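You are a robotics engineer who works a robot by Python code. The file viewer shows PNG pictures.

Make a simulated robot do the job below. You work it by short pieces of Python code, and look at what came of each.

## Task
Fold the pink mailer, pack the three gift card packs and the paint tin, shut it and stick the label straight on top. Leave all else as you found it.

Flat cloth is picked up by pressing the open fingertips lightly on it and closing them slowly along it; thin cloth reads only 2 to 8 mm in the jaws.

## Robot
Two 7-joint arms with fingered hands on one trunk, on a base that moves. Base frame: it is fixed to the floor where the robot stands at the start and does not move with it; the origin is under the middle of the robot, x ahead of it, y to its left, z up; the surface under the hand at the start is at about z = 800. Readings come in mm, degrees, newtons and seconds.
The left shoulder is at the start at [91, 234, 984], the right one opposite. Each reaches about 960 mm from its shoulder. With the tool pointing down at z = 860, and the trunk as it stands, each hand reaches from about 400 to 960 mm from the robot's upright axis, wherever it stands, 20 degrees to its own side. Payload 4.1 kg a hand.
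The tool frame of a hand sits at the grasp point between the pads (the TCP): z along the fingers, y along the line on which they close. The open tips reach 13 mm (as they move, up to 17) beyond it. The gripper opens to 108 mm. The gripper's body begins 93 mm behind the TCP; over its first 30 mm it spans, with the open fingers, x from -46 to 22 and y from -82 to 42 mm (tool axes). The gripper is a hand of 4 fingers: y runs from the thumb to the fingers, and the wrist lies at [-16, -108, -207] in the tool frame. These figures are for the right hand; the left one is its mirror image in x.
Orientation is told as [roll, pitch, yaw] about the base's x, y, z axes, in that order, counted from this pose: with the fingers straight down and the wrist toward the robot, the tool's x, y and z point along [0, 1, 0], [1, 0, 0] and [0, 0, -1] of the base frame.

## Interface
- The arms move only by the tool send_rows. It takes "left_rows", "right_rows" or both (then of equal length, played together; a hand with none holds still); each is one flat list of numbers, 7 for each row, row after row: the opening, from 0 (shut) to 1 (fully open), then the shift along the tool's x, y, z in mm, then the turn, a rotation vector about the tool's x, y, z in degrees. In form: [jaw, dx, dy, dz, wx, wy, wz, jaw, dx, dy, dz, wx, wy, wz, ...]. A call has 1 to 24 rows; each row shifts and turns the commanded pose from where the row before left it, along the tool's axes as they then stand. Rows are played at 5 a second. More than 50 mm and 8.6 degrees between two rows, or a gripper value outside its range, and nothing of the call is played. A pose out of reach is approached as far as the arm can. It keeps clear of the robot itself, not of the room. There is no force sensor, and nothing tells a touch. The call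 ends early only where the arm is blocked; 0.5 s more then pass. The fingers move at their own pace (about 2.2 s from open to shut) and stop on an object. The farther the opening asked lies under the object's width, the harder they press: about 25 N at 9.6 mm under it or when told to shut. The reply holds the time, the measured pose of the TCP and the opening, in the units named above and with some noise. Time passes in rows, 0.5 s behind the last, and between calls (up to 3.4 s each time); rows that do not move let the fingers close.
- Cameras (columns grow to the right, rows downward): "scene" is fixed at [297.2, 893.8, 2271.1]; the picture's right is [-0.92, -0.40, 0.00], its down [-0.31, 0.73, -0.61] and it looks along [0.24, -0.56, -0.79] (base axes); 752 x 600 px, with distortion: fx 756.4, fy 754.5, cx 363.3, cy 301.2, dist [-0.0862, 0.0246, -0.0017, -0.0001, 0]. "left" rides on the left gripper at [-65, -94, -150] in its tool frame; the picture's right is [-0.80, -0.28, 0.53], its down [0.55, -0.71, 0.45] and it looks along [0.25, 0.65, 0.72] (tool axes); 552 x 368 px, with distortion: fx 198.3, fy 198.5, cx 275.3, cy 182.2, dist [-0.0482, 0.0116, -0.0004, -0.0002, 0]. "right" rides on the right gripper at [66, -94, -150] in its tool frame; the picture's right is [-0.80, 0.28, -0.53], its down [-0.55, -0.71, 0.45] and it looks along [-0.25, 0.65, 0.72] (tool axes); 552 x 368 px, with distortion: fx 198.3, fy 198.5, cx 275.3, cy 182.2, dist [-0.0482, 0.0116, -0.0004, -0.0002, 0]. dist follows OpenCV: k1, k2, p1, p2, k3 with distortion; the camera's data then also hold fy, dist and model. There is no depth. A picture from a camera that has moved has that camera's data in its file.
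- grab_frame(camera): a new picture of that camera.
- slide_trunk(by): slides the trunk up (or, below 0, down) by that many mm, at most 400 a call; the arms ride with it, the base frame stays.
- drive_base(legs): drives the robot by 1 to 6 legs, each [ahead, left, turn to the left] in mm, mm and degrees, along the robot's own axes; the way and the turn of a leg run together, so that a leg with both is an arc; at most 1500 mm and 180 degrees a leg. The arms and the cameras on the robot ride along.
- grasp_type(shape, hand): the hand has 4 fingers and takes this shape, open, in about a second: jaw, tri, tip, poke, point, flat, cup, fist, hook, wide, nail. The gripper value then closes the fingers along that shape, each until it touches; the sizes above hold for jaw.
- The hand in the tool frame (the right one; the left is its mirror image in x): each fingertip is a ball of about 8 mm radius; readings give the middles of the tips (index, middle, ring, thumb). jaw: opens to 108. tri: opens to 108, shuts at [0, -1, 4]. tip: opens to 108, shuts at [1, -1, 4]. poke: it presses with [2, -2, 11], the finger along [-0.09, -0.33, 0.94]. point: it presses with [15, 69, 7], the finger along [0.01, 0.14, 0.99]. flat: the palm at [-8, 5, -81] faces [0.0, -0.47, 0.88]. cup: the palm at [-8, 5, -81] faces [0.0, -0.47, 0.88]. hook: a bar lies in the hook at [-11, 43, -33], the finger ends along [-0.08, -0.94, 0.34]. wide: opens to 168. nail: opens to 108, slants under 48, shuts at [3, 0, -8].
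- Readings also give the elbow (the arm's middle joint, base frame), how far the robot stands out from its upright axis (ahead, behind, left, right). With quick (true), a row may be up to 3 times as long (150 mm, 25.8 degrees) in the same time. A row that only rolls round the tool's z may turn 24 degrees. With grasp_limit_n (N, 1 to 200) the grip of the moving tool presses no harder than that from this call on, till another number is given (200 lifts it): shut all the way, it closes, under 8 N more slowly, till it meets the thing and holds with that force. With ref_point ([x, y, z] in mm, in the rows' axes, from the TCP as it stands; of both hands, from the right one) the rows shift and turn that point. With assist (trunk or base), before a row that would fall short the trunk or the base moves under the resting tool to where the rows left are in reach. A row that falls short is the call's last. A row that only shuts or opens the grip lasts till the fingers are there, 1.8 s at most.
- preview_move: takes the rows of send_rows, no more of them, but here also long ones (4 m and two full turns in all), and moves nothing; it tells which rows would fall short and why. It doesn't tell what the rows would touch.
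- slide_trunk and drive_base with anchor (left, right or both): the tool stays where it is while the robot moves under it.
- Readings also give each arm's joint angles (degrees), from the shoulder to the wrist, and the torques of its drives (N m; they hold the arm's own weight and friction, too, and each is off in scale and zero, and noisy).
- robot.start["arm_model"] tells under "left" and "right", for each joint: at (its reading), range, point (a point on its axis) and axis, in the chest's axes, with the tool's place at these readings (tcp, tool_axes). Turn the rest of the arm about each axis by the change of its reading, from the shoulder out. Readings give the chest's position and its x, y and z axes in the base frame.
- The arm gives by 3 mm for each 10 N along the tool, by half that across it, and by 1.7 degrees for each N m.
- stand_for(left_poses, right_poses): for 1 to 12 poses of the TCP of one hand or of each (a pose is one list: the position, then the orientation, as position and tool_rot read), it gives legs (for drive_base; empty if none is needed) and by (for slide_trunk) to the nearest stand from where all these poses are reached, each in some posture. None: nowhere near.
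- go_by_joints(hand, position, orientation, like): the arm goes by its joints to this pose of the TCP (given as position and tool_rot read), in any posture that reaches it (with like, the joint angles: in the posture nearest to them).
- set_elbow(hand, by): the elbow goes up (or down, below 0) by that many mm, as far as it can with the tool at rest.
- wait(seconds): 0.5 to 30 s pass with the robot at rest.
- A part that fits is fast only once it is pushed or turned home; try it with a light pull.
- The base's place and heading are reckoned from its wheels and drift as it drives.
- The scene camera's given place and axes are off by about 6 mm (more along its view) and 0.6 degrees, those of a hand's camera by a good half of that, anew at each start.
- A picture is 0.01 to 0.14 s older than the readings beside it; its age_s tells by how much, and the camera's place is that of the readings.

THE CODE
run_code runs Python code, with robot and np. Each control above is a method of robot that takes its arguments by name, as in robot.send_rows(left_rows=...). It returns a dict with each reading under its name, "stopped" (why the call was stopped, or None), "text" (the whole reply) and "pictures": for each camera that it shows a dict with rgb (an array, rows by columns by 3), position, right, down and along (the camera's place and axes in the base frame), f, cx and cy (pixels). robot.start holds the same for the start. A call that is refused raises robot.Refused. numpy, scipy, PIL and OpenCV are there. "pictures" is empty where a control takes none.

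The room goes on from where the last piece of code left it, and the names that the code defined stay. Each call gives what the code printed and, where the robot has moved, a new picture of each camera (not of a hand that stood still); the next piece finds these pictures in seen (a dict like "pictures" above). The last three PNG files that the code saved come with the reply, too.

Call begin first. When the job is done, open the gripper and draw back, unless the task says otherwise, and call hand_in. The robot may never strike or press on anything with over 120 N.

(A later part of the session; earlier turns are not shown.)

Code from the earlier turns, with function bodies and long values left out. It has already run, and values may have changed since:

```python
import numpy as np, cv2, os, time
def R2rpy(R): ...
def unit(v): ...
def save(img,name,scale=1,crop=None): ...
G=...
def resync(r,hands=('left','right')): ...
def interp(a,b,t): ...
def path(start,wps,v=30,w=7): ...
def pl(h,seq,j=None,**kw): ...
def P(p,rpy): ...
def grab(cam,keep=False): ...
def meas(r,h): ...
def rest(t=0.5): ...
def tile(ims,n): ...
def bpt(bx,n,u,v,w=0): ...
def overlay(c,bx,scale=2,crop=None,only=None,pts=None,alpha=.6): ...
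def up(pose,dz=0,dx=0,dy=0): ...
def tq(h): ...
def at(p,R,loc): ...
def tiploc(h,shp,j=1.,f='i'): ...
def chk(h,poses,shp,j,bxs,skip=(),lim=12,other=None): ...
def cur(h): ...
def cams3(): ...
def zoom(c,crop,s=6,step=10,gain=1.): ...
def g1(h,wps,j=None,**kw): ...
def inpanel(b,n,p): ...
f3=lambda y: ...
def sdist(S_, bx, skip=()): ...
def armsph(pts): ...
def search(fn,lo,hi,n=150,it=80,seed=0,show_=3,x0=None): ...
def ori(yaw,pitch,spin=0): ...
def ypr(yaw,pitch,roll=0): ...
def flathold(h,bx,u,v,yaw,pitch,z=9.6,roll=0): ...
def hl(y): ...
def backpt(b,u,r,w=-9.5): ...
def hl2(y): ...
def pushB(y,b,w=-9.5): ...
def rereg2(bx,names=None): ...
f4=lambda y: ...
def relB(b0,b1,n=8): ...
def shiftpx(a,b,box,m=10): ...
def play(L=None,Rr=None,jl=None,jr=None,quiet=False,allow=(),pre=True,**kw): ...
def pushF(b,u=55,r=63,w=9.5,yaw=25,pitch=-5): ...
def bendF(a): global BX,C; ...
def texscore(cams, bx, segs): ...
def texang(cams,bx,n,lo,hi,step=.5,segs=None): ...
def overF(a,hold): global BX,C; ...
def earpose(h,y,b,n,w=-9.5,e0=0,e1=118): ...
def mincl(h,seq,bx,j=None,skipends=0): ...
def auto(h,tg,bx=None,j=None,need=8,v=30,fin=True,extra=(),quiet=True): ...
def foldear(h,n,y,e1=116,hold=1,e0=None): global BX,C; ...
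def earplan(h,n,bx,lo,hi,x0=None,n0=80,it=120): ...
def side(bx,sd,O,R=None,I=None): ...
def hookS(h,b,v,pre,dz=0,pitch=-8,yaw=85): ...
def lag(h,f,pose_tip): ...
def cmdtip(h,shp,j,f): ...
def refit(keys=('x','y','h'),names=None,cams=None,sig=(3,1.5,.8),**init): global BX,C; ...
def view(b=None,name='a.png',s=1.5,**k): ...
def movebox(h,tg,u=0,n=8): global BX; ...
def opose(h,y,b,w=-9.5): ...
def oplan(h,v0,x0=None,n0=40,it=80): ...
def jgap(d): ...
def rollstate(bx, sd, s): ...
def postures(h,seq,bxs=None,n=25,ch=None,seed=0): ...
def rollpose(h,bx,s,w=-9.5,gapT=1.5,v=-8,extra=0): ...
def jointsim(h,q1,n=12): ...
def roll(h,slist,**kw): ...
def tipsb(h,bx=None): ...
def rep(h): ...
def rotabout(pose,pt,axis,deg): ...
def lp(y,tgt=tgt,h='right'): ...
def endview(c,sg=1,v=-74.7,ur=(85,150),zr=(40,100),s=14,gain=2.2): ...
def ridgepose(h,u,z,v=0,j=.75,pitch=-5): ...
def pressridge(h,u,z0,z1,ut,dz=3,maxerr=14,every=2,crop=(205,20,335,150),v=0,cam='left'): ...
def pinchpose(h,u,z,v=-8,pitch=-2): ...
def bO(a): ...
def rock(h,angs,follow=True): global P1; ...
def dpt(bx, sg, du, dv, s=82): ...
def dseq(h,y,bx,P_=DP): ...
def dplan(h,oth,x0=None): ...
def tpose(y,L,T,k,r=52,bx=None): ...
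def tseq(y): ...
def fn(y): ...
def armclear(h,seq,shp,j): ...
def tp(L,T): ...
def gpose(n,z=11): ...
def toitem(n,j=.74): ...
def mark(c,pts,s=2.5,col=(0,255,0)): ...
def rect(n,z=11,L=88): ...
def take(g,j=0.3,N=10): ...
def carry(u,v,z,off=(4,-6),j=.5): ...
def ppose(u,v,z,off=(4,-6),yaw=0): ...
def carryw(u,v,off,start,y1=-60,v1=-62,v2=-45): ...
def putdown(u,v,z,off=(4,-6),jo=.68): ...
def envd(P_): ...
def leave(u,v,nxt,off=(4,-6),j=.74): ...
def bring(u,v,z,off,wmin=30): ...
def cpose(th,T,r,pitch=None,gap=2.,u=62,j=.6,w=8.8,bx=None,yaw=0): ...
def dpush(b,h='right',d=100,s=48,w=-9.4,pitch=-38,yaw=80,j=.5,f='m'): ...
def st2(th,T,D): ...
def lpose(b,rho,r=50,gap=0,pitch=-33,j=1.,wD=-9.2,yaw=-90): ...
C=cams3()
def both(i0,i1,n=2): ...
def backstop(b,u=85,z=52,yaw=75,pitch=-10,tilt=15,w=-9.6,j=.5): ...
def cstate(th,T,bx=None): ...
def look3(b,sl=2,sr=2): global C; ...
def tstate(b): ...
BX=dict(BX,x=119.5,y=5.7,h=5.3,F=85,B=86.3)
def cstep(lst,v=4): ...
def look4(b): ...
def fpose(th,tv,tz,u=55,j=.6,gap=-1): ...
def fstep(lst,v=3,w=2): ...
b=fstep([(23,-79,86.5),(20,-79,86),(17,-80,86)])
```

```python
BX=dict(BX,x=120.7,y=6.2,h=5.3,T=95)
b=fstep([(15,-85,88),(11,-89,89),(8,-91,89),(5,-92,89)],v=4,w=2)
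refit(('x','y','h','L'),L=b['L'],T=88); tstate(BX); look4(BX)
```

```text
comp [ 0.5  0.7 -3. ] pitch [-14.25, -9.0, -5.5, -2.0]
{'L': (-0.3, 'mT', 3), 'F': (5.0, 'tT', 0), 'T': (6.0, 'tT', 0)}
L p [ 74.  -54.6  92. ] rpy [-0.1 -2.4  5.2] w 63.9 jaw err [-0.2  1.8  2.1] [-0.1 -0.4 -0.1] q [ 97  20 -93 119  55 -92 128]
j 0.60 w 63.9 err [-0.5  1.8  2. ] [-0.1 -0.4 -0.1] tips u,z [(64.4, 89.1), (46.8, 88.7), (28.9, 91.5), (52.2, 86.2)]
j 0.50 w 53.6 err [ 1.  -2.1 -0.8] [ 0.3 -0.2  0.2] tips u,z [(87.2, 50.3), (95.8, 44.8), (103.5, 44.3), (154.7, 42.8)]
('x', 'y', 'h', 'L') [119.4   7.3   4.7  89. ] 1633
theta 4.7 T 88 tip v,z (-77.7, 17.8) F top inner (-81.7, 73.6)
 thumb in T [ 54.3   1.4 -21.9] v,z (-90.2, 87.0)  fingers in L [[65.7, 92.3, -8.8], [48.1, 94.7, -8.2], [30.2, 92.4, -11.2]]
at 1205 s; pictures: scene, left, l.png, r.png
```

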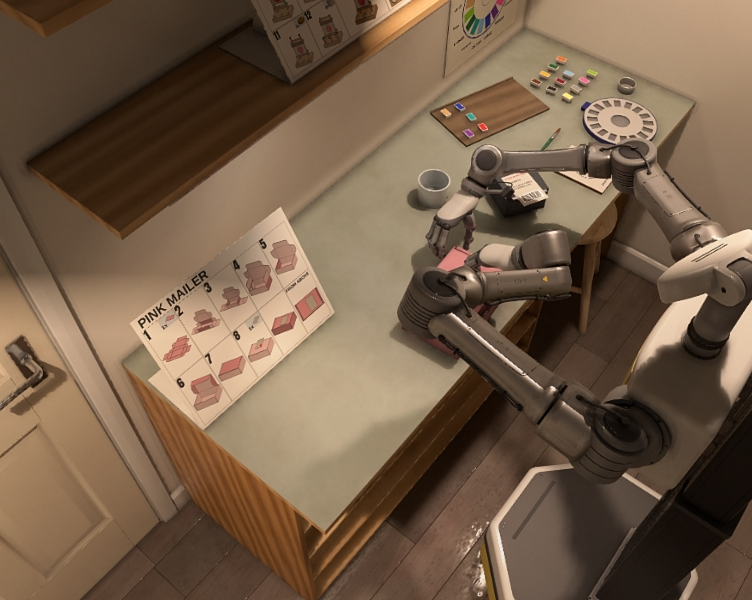

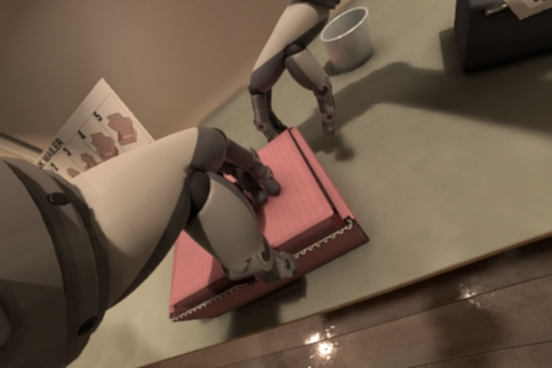

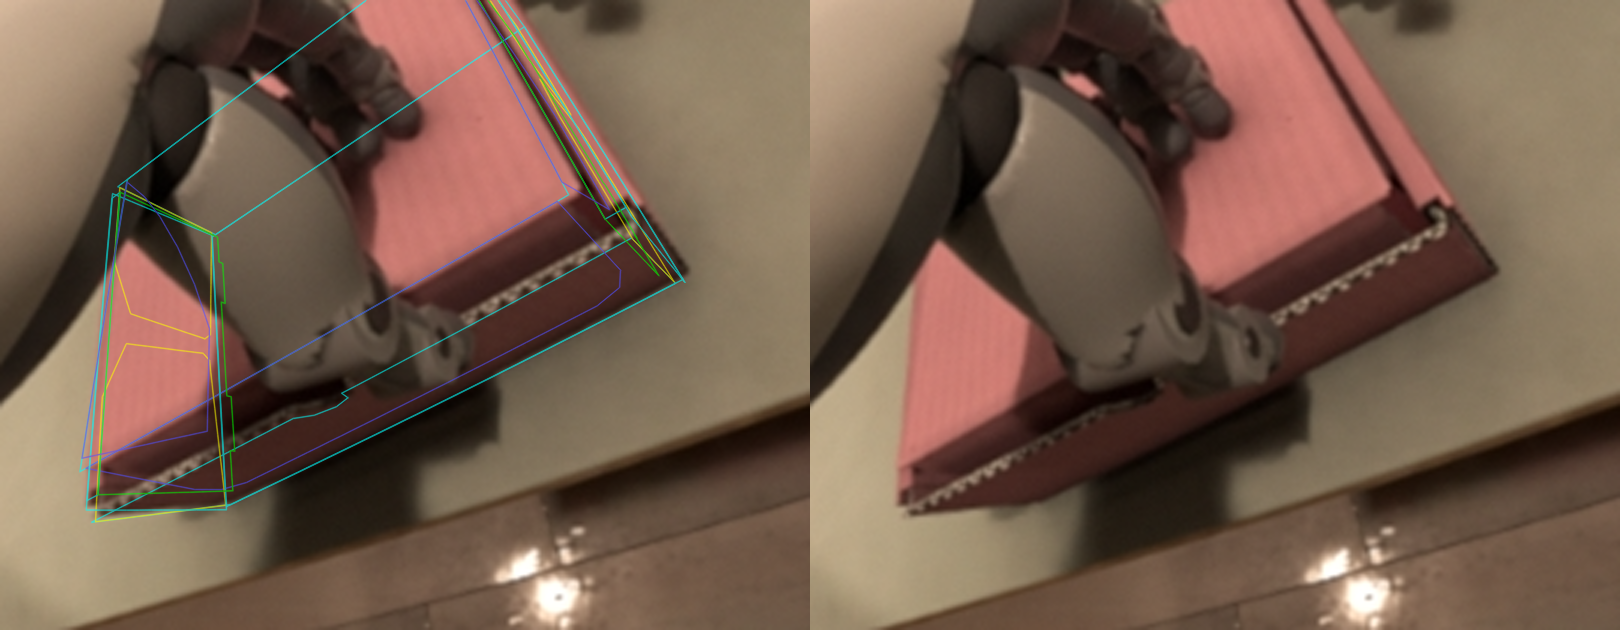

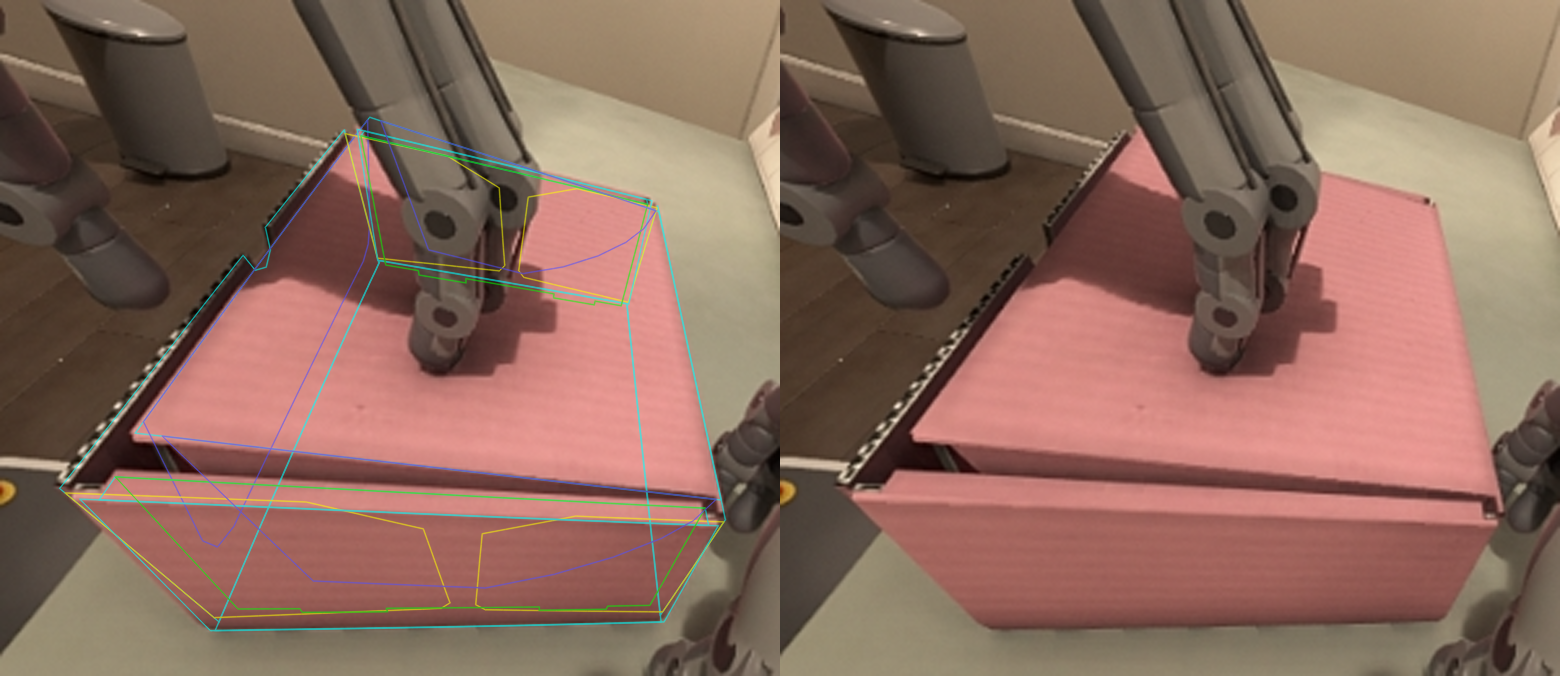

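```python
BX=dict(BX,x=120.3,y=6.3,h=5.2)
b=fstep([(2,-92,90),(0,-92,90),(-1.5,-92,90)],v=2,w=1)
rest(3); rep('left')
C=cams3(); b=dict(b,L=180-BX['B']); look4(b)
```

```text
comp [ 0.5 -1.8 -2. ] pitch [2.25, 4.5, 6.25]
{'L': (-0.3, 'mT', 0), 'F': (9.2, 'tT', 0)}
L p [ 72.8 -59.   91. ] rpy [0.1 5.6 5.3] w 64.6 jaw err [-1.  -0.4  4.8] [ 0.2 -0.6  0.1] q [ 96  20 -89 116  62 -89 122]
j 0.60 w 64.4 err [-0.8 -0.6  4.8] [-0.  -0.7  0.2] tips u,z [(69.0, 82.6), (50.9, 82.8), (33.5, 84.8), (57.2, 90.9)]
j 0.50 w 53.6 err [ 1.  -2.  -0.8] [ 0.3 -0.2  0.2] tips u,z [(87.1, 50.3), (95.7, 44.8), (103.3, 44.3), (154.6, 42.8)]
j 0.60 w 64.2 err [-0.8 -0.3  4.6] [ 0.1 -0.5  0.2] tips u,z [(68.7, 82.3), (50.6, 82.6), (33.2, 84.7), (56.9, 90.8)]
at 1211 s; pictures: scene, left, l.png, r.png
```

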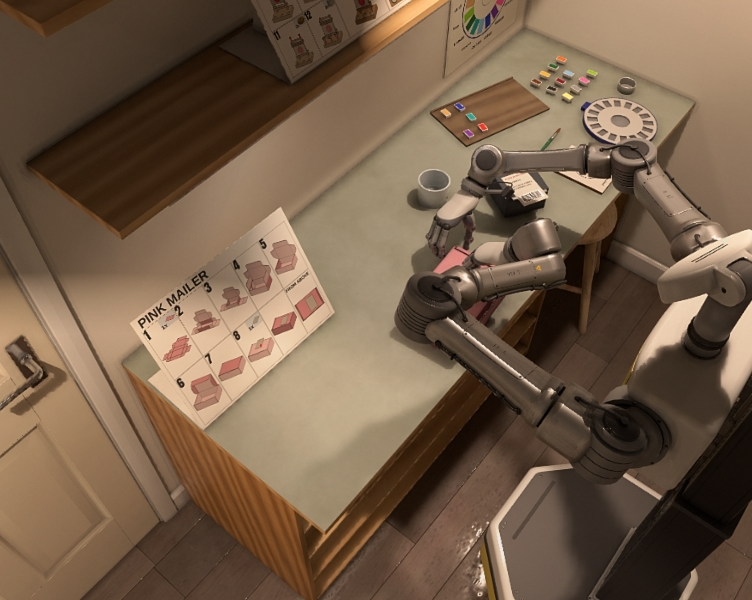

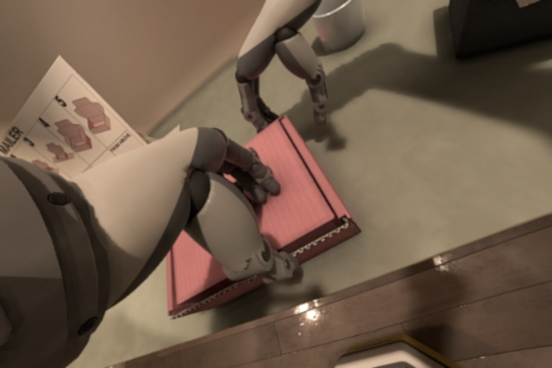

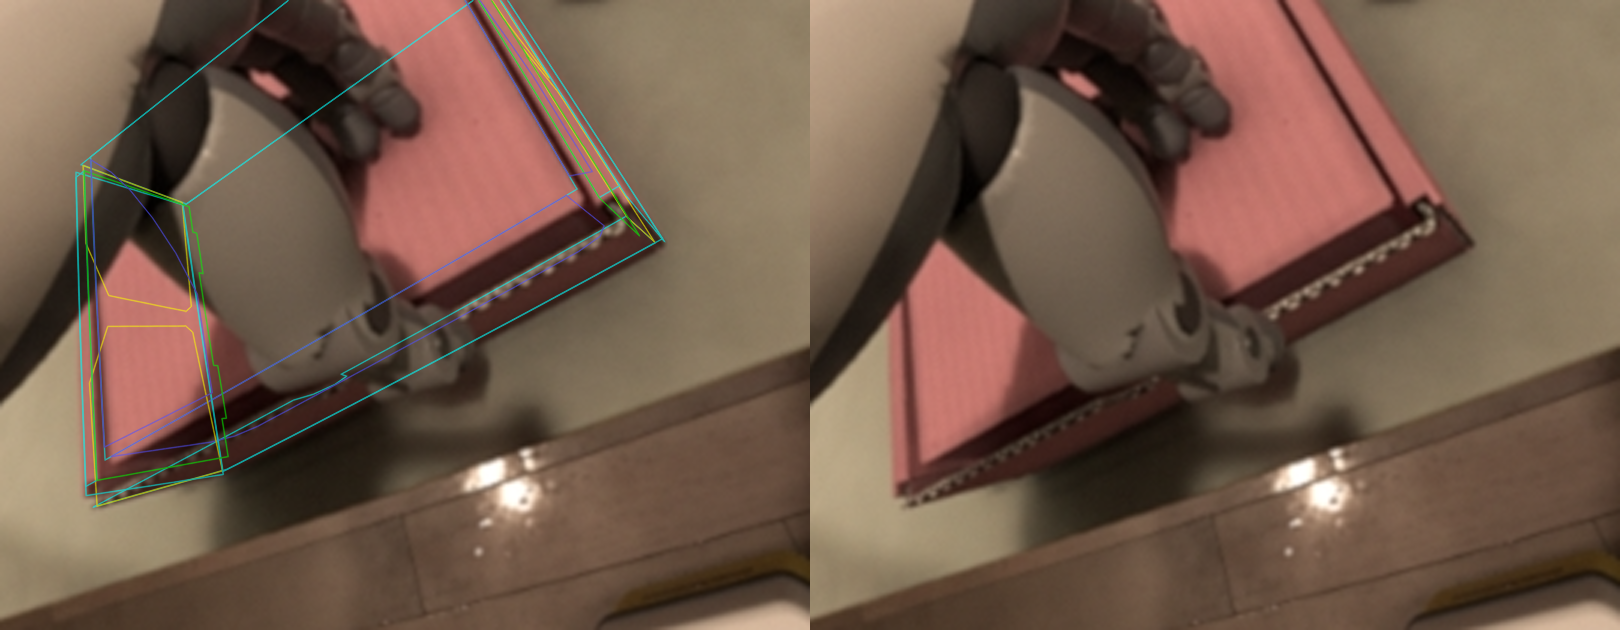

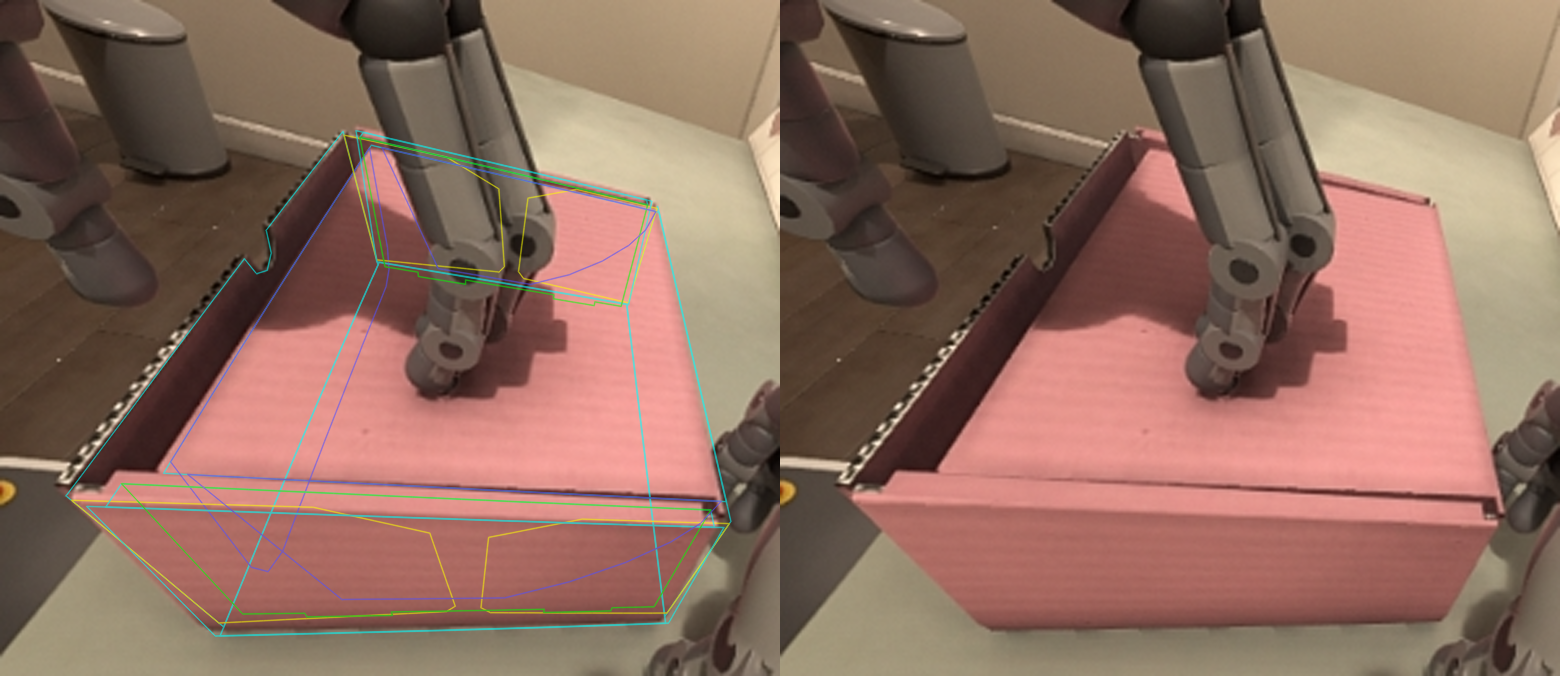

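```python
rest(10)
a=G.cmd['left']
pl('left',path(a,[up(a,12)],v=2)+path(up(a,12),[up(a,40)],v=10)); resync(rest(2),['left'])
refit(('x','y','h','L','F','B'),L=93,T=85); tstate(BX); look4(BX)
```

```text
L p [ 73.6 -58.3 127.8] rpy [0.  6.1 5.2] w 64.3 jaw err [-0.1  0.3  1.6] [ 0.  -0.1  0. ] q [100  23 -86 116  68 -89 120]
('x', 'y', 'h', 'L', 'F', 'B') [119.2   6.6   4.8  93.2  86.9  87.9] 1852
theta -1.1 T 85 tip v,z (-76.9, 2.4) F top inner (-79.3, 73.8)
 thumb in T [ 57.3 -56.6 -23.6] v,z (-90.5, 128.8)  fingers in L [[68.9, 89.1, -47.8], [51.6, 90.7, -48.0], [33.4, 88.5, -50.2]]
at 1225 s; pictures: scene, left, l.png, r.png
```

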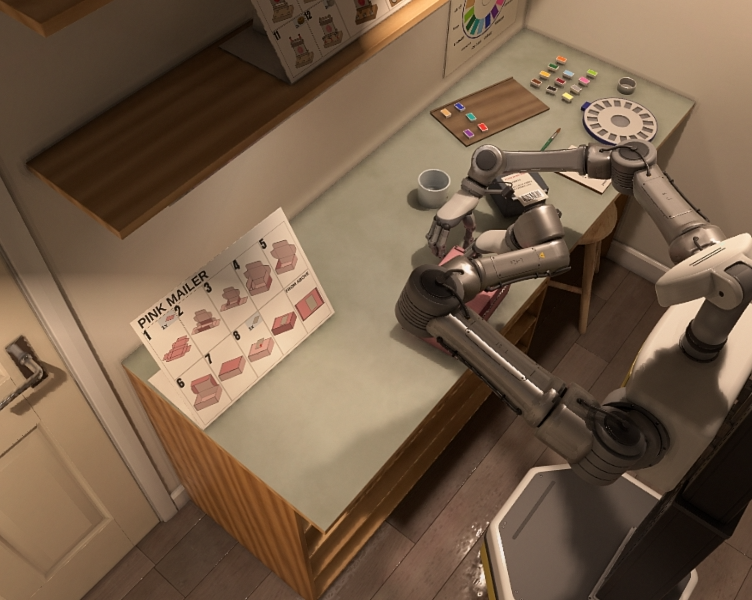

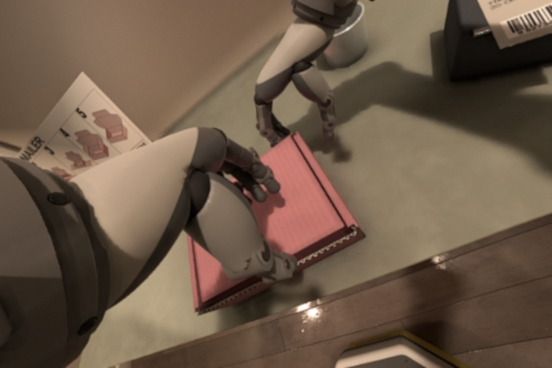

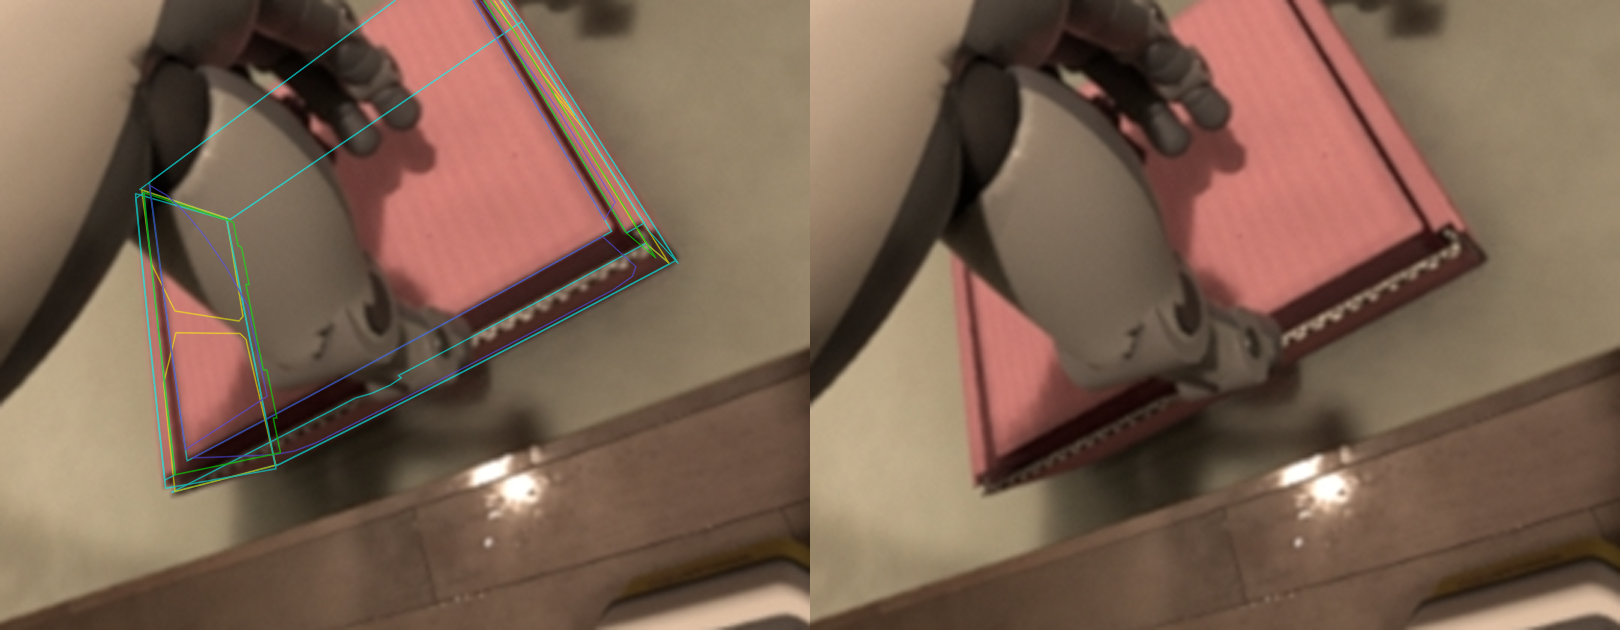

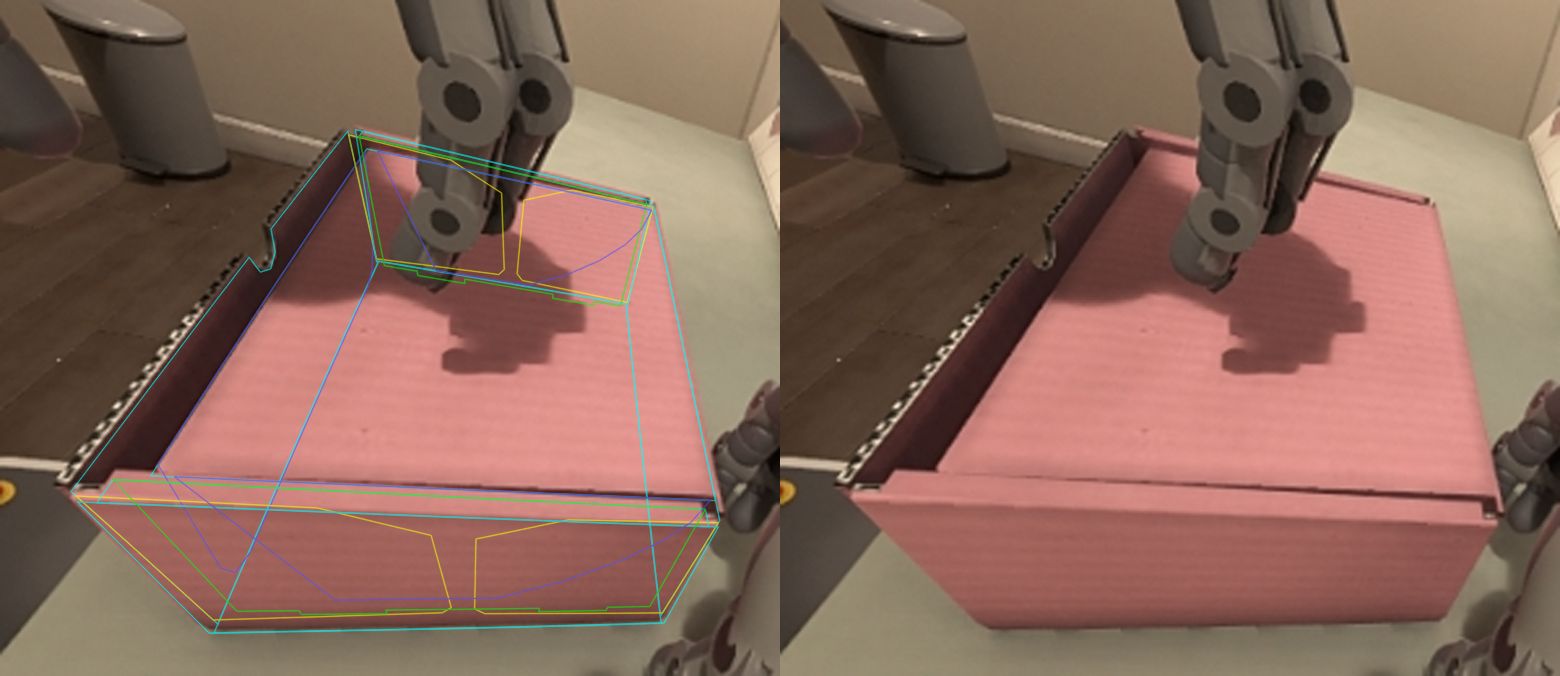

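```python
r_=G.cmd['right']
pl('right',path(r_,[up(r_,0,dx=10)],v=5)); resync(rest(.5),['right'])
r_=G.cmd['right']
g1('right',[up(r_,130,dx=0,dy=-10)])
a=G.cmd['left']
g1('left',[up(a,60),P((60,190,200),(0,-5,-60))])
refit(('x','y','h','L','F','B'),F=85,B=86.5); tstate(BX)
save(tile([overlay(C[0],BX,3,(370,160,580,380)),cv2.resize(C[0]['rgb'][160:380,370:580],None,fx=3,fy=3,interpolation=cv2.INTER_CUBIC)],2),'s.png')
save(overlay(C[1],BX,2),'l.png'); save(overlay(C[2],BX,2),'r.png')
```

```text
R p [ 221.1 -110.2   49.4] rpy [16.2 -4.5 67.8] w 53.6 jaw err [ 1.1 -3.2 -1.2] [ 0.4 -0.3  0.2] q [ 67  56 -75  67 -46  60 124]
R p [ 222.1 -117.6  176.4] rpy [16.  -4.4 67.5] w 53.6 jaw err [0. 0. 0.] [0. 0. 0.] q [ 77  61 -74  69 -45  68 132]
L p [ 60.3 190.2 200.8] rpy [  0.   -5.  -60.4] w 64.3 jaw err [0. 0. 0.] [0. 0. 0.] q [ 88  78 -80 140  81 -40  27]
('x', 'y', 'h', 'L', 'F', 'B') [118.6   7.7   4.5  92.1  87.8  87.6] 2330
theta 0.3 T 85 tip v,z (-78.2, 6.3) F top inner (-78.0, 73.8)
 thumb in T [-223.6 -120.4    2.2] v,z (-57.0, 194.2)  fingers in L [[-146.0, 114.5, -126.3], [-154.7, 99.5, -126.3], [-160.9, 82.8, -129.4]]
(h, target, dirn, dist, px=None, Rnear=None)
at 1234 s; pictures: scene, right, left, s.png, l.png, r.png
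```

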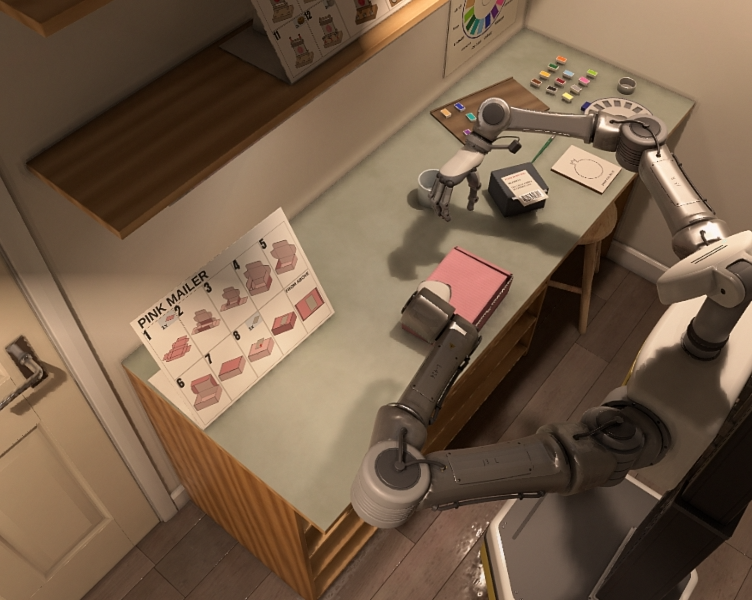

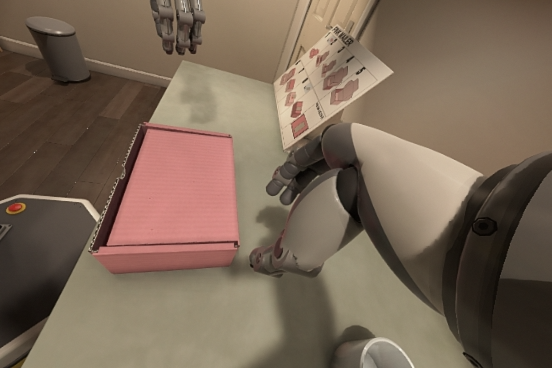

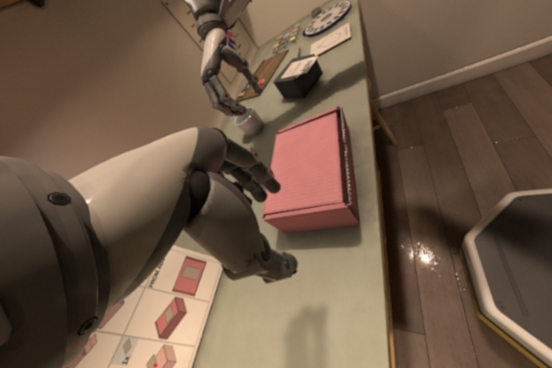

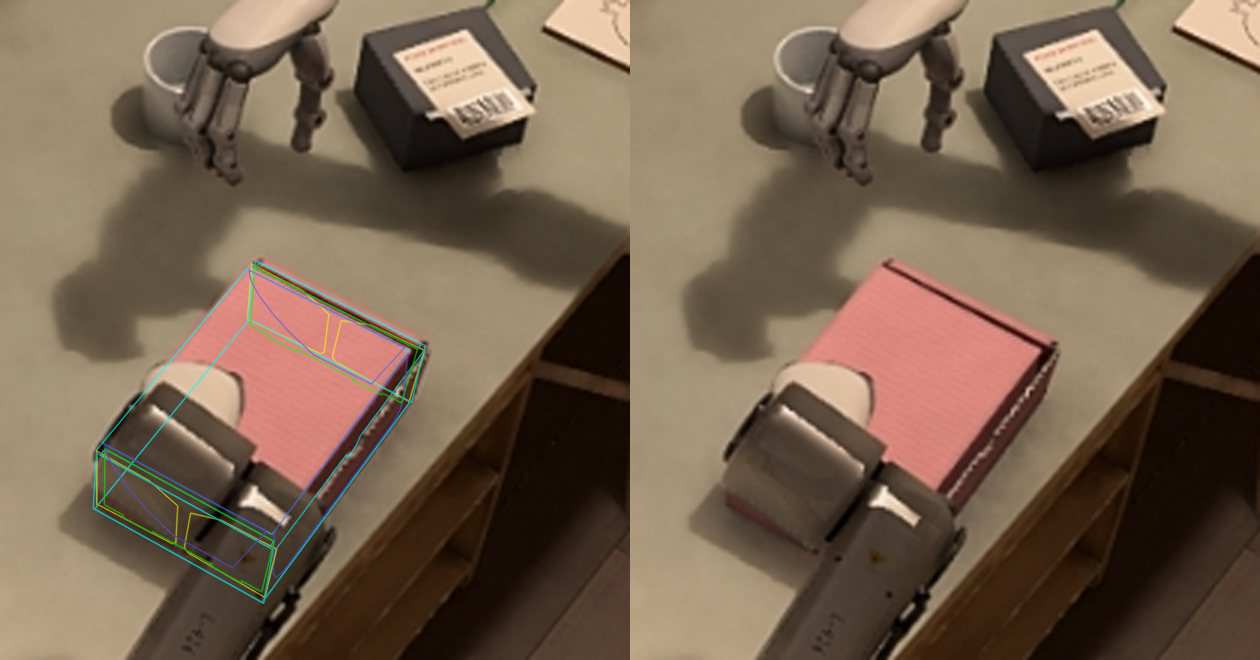

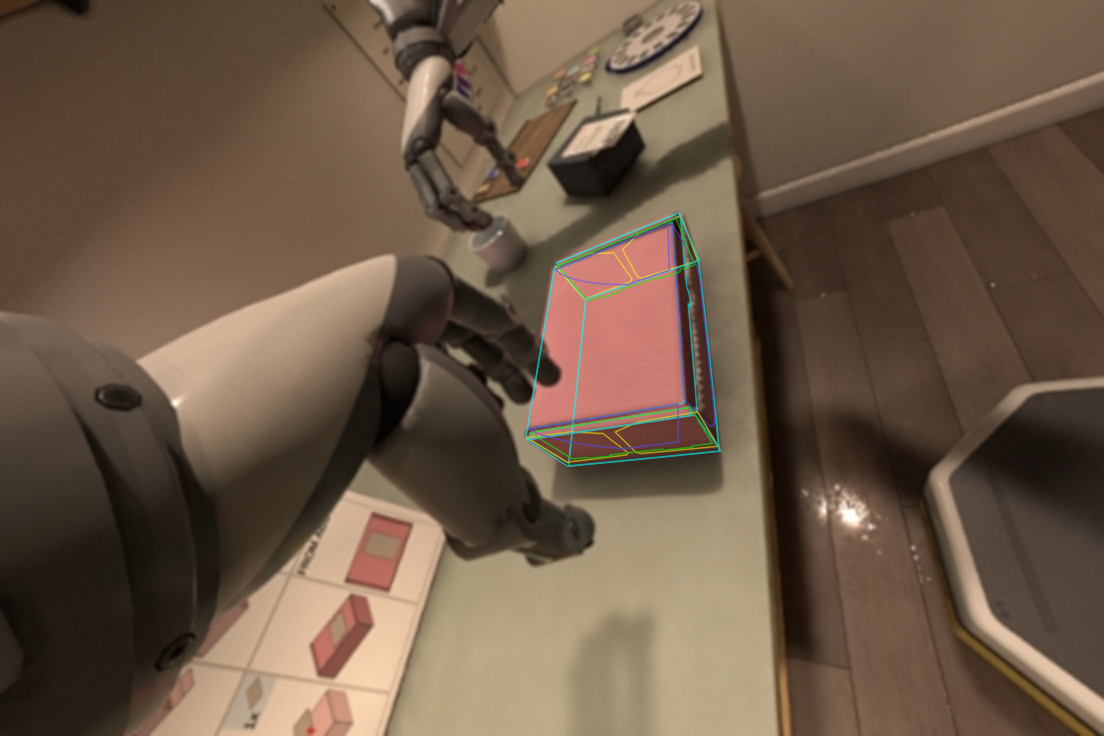

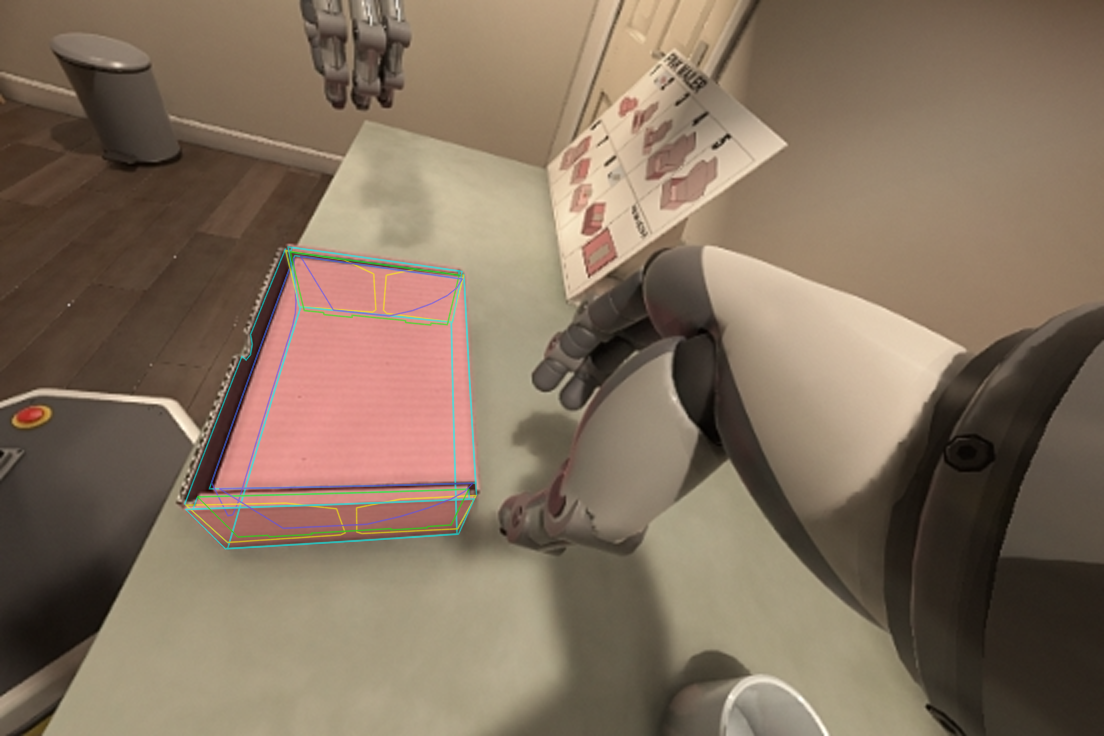

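```python
BX=dict(BX,x=119.6,y=6.8,h=4.8,F=85,B=87,L=93.5,T=85)
bp=backstop(BX,u=80,z=60,yaw=65,pitch=-12,tilt=18,w=-10.5)
def sqpose(b,w,u=62,z=60,gap=3,j=.6):
    pt=bpt(b,'F',u,-76.7-z,w); tt=tiploc('left','jaw',j,'t')
    po=lambda p:at(pt,ypr(b['h'],p),tt)
    fg=lambda p:min(-inpanel(b,'L',po(p)[0]+po(p)[1]@tiploc('left','jaw',j,f))[2] for f in 'im')-9.4
    p=[p for p in np.linspace(-40,20,241) if fg(p)>=gap][-1]
    return po(p)
sp_=sqpose(BX,-11)
print(R2rpy(sp_[1]),chk('left',[sp_],'jaw',.6,BX,lim=15,other=[('right',bp,'jaw',.5)]),chk('right',[bp],'jaw',.5,BX,lim=15))
g1('right',[up(bp,60,dx=14),up(bp,0,dx=8)])
g1('left',[up(sp_,110,dx=-12),up(sp_,30,dx=-12),up(sp_,3,dx=-8)])
play(path(G.cmd['left'],[up(sp_,1.5,dx=-4),sp_],v=5)[-2:],path(G.cmd['right'],[up(bp,0,dx=4),bp],v=5)[-2:]); rest(.5); rep('left'); rep('right')
C=cams3(); Cq0=C; look4(BX)
```

```text
[  0.  -19.8   4.8] {'F': (1.7, 'tT', 0), 'L': (3.7, 'mT', 0), 'T': (12.8, 'tT', 0)} {'B': (1.7, 'iT', 0), 'L': (5.5, 'i', 0)}
R p [ 221.5 -101.6   58.6] rpy [16.1 -4.  67.2] w 53.6 jaw err [0. 0. 0.] [0. 0. 0.] q [ 67  55 -75  68 -47  59 126]
L p [ 61.4 -64.4  78.2] rpy [  0.3 -19.5   4.8] w 64.3 jaw err [0. 0. 0.] [0. 0. 0.] q [ 105   11 -107  122   45  -98  145]
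L p [ 68.3 -63.7  75.3] rpy [  0.  -19.7   4.8] w 64.3 jaw err [-0.4 -0.4  0. ] [-0.  0.  0.] q [ 105   11 -107  121   44  -98  145]
R p [ 211.4 -101.2   59.3] rpy [16.1 -4.2 67.8] w 53.6 jaw err [-0.4 -0.5  0.5] [ 0.1 -0.3  0.3] q [ 67  56 -75  70 -47  58 127]
j 0.60 w 64.3 err [-0.3 -0.4 -0.1] [-0.  0.  0.] tips u,z [(74.1, 84.6), (56.8, 84.1), (39.1, 87.4), (62.1, 58.0)]
j 0.50 w 53.6 err [-0.4 -0.5  0.5] [ 0.1 -0.3  0.3] tips u,z [(79.3, 59.7), (87.8, 54.2), (95.4, 53.7), (147.0, 52.4)]
at 1243 s; pictures: scene, right, left, l.png, r.png
```

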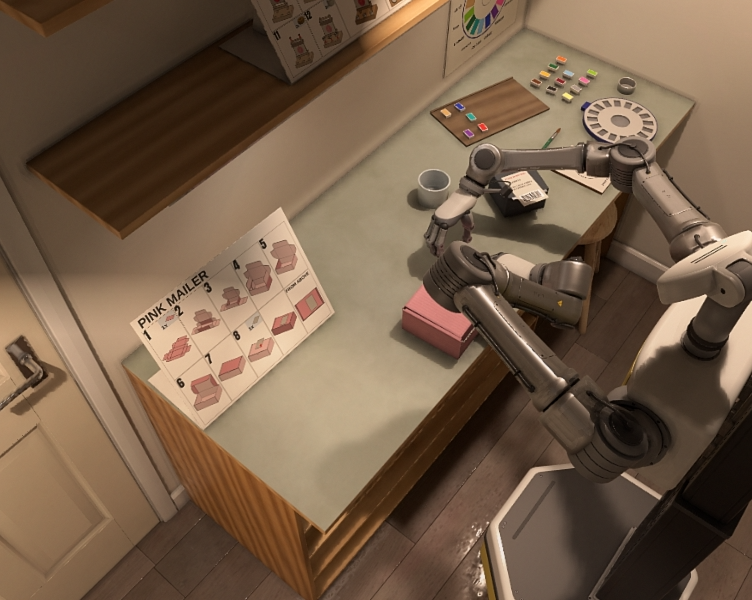

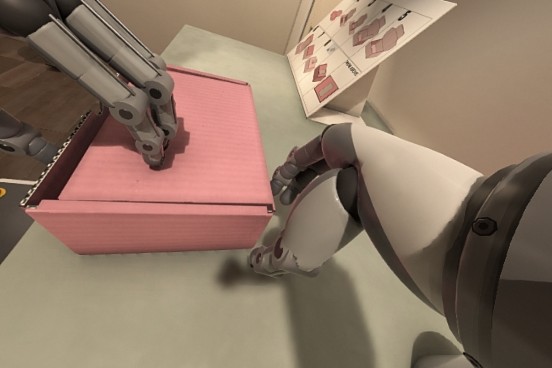

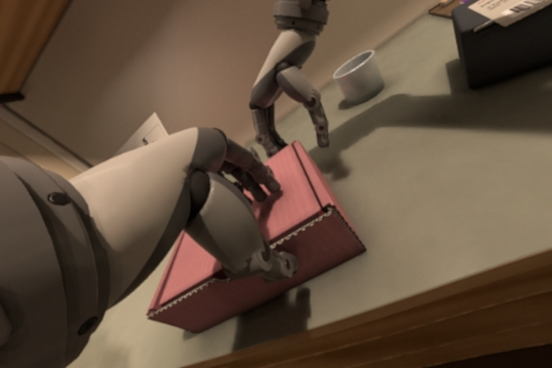

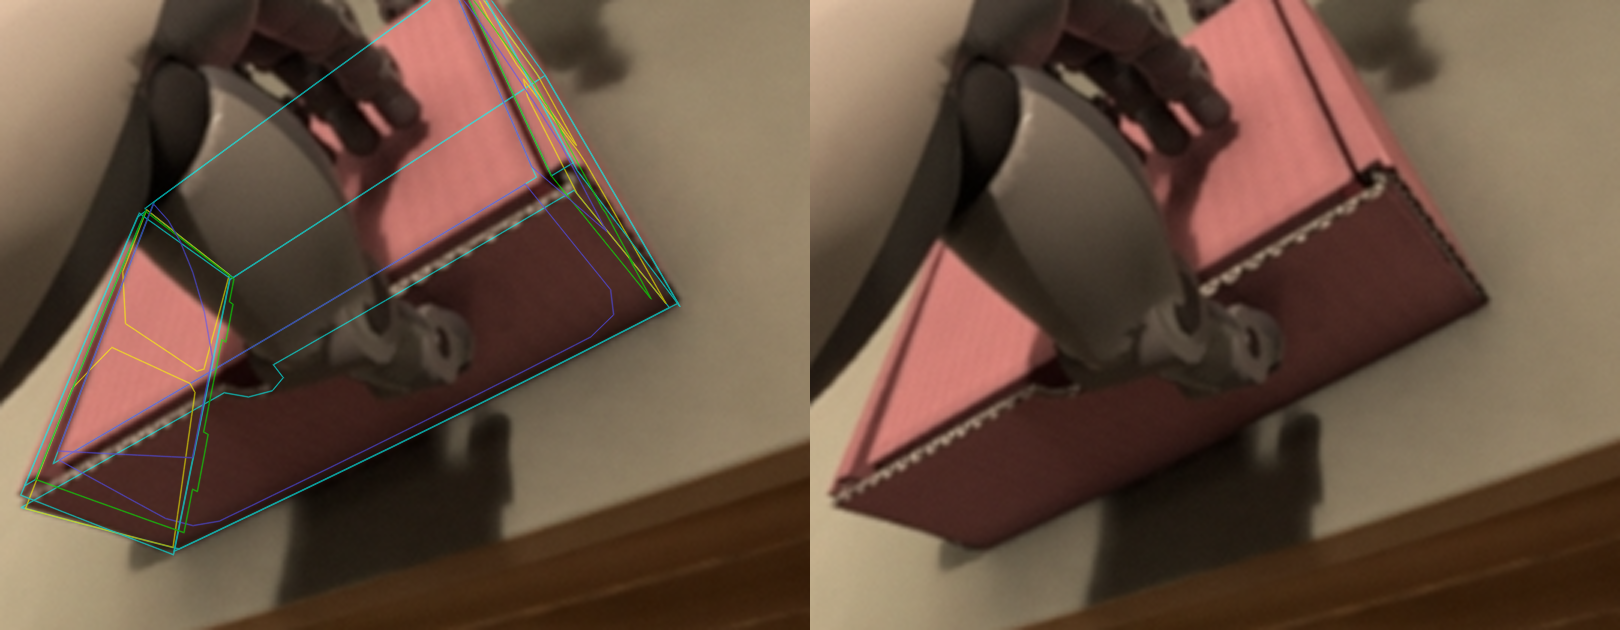

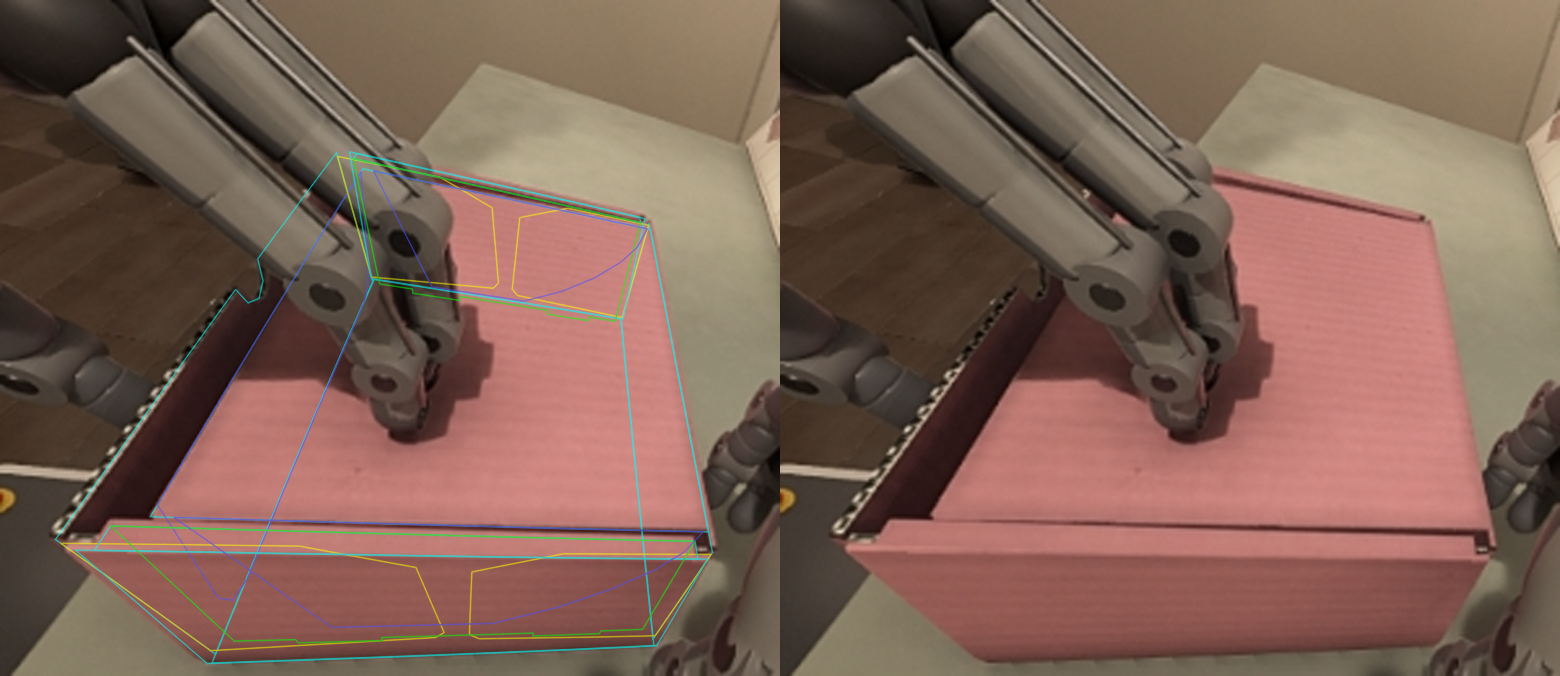

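```python
vax=unit(bpt(BX,'base',0,10)-bpt(BX,'base',0,0))
def sq(dl,dr,n=4):
    a,b=G.cmd['left'],G.cmd['right']; A=(sp_[0]+vax*dl,sp_[1]); B_=(bp[0]-vax*dr,bp[1])
    ts=np.linspace(0,1,n+1)[1:]
    play([interp(a,A,t) for t in ts],[interp(b,B_,t) for t in ts],quiet=True); rest(.5); rep('left'); rep('right')
    return zoom(grab('right'),(0,90,300,260),2.6)
ims=[zoom(Cq0[2],(0,90,300,260),2.6)]
for dl,dr in ((4,2),(7,4),(9.5,5.5)): ims.append(sq(dl,dr))
save(tile(ims,2),'r.png')
```

```text
j 0.60 w 64.9 err [-1.2  0.  -0.3] [-0.   0.   0.1] tips u,z [(73.6, 84.4), (56.3, 83.9), (38.6, 87.2), (62.1, 57.4)]
j 0.50 w 53.6 err [-1.  -0.4 -0.2] [ 0.1 -0.3  0.3] tips u,z [(79.2, 59.0), (87.7, 53.5), (95.2, 53.0), (146.9, 51.7)]
j 0.60 w 67.7 err [-2.2  0.5 -1. ] [-0.1  0.1  0.1] tips u,z [(73.1, 83.7), (55.8, 83.1), (38.1, 86.4), (60.4, 56.3)]
j 0.50 w 53.7 err [-0.4 -1.2  0.6] [ 0.  -0.2 -0.1] tips u,z [(80.2, 60.1), (88.7, 54.2), (96.3, 53.7), (147.6, 52.6)]
j 0.60 w 64.6 err [-2.3 -0.8 -1. ] [-0.   0.1  0. ] tips u,z [(74.4, 83.7), (57.1, 83.2), (39.4, 86.5), (62.5, 57.5)]
j 0.50 w 53.7 err [ 0.  -1.3 -0.6] [ 0.  -0.2 -0.2] tips u,z [(81.8, 58.7), (88.8, 53.0), (96.5, 52.5), (147.7, 51.4)]
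at 1248 s; pictures: scene, right, left, r.png
```

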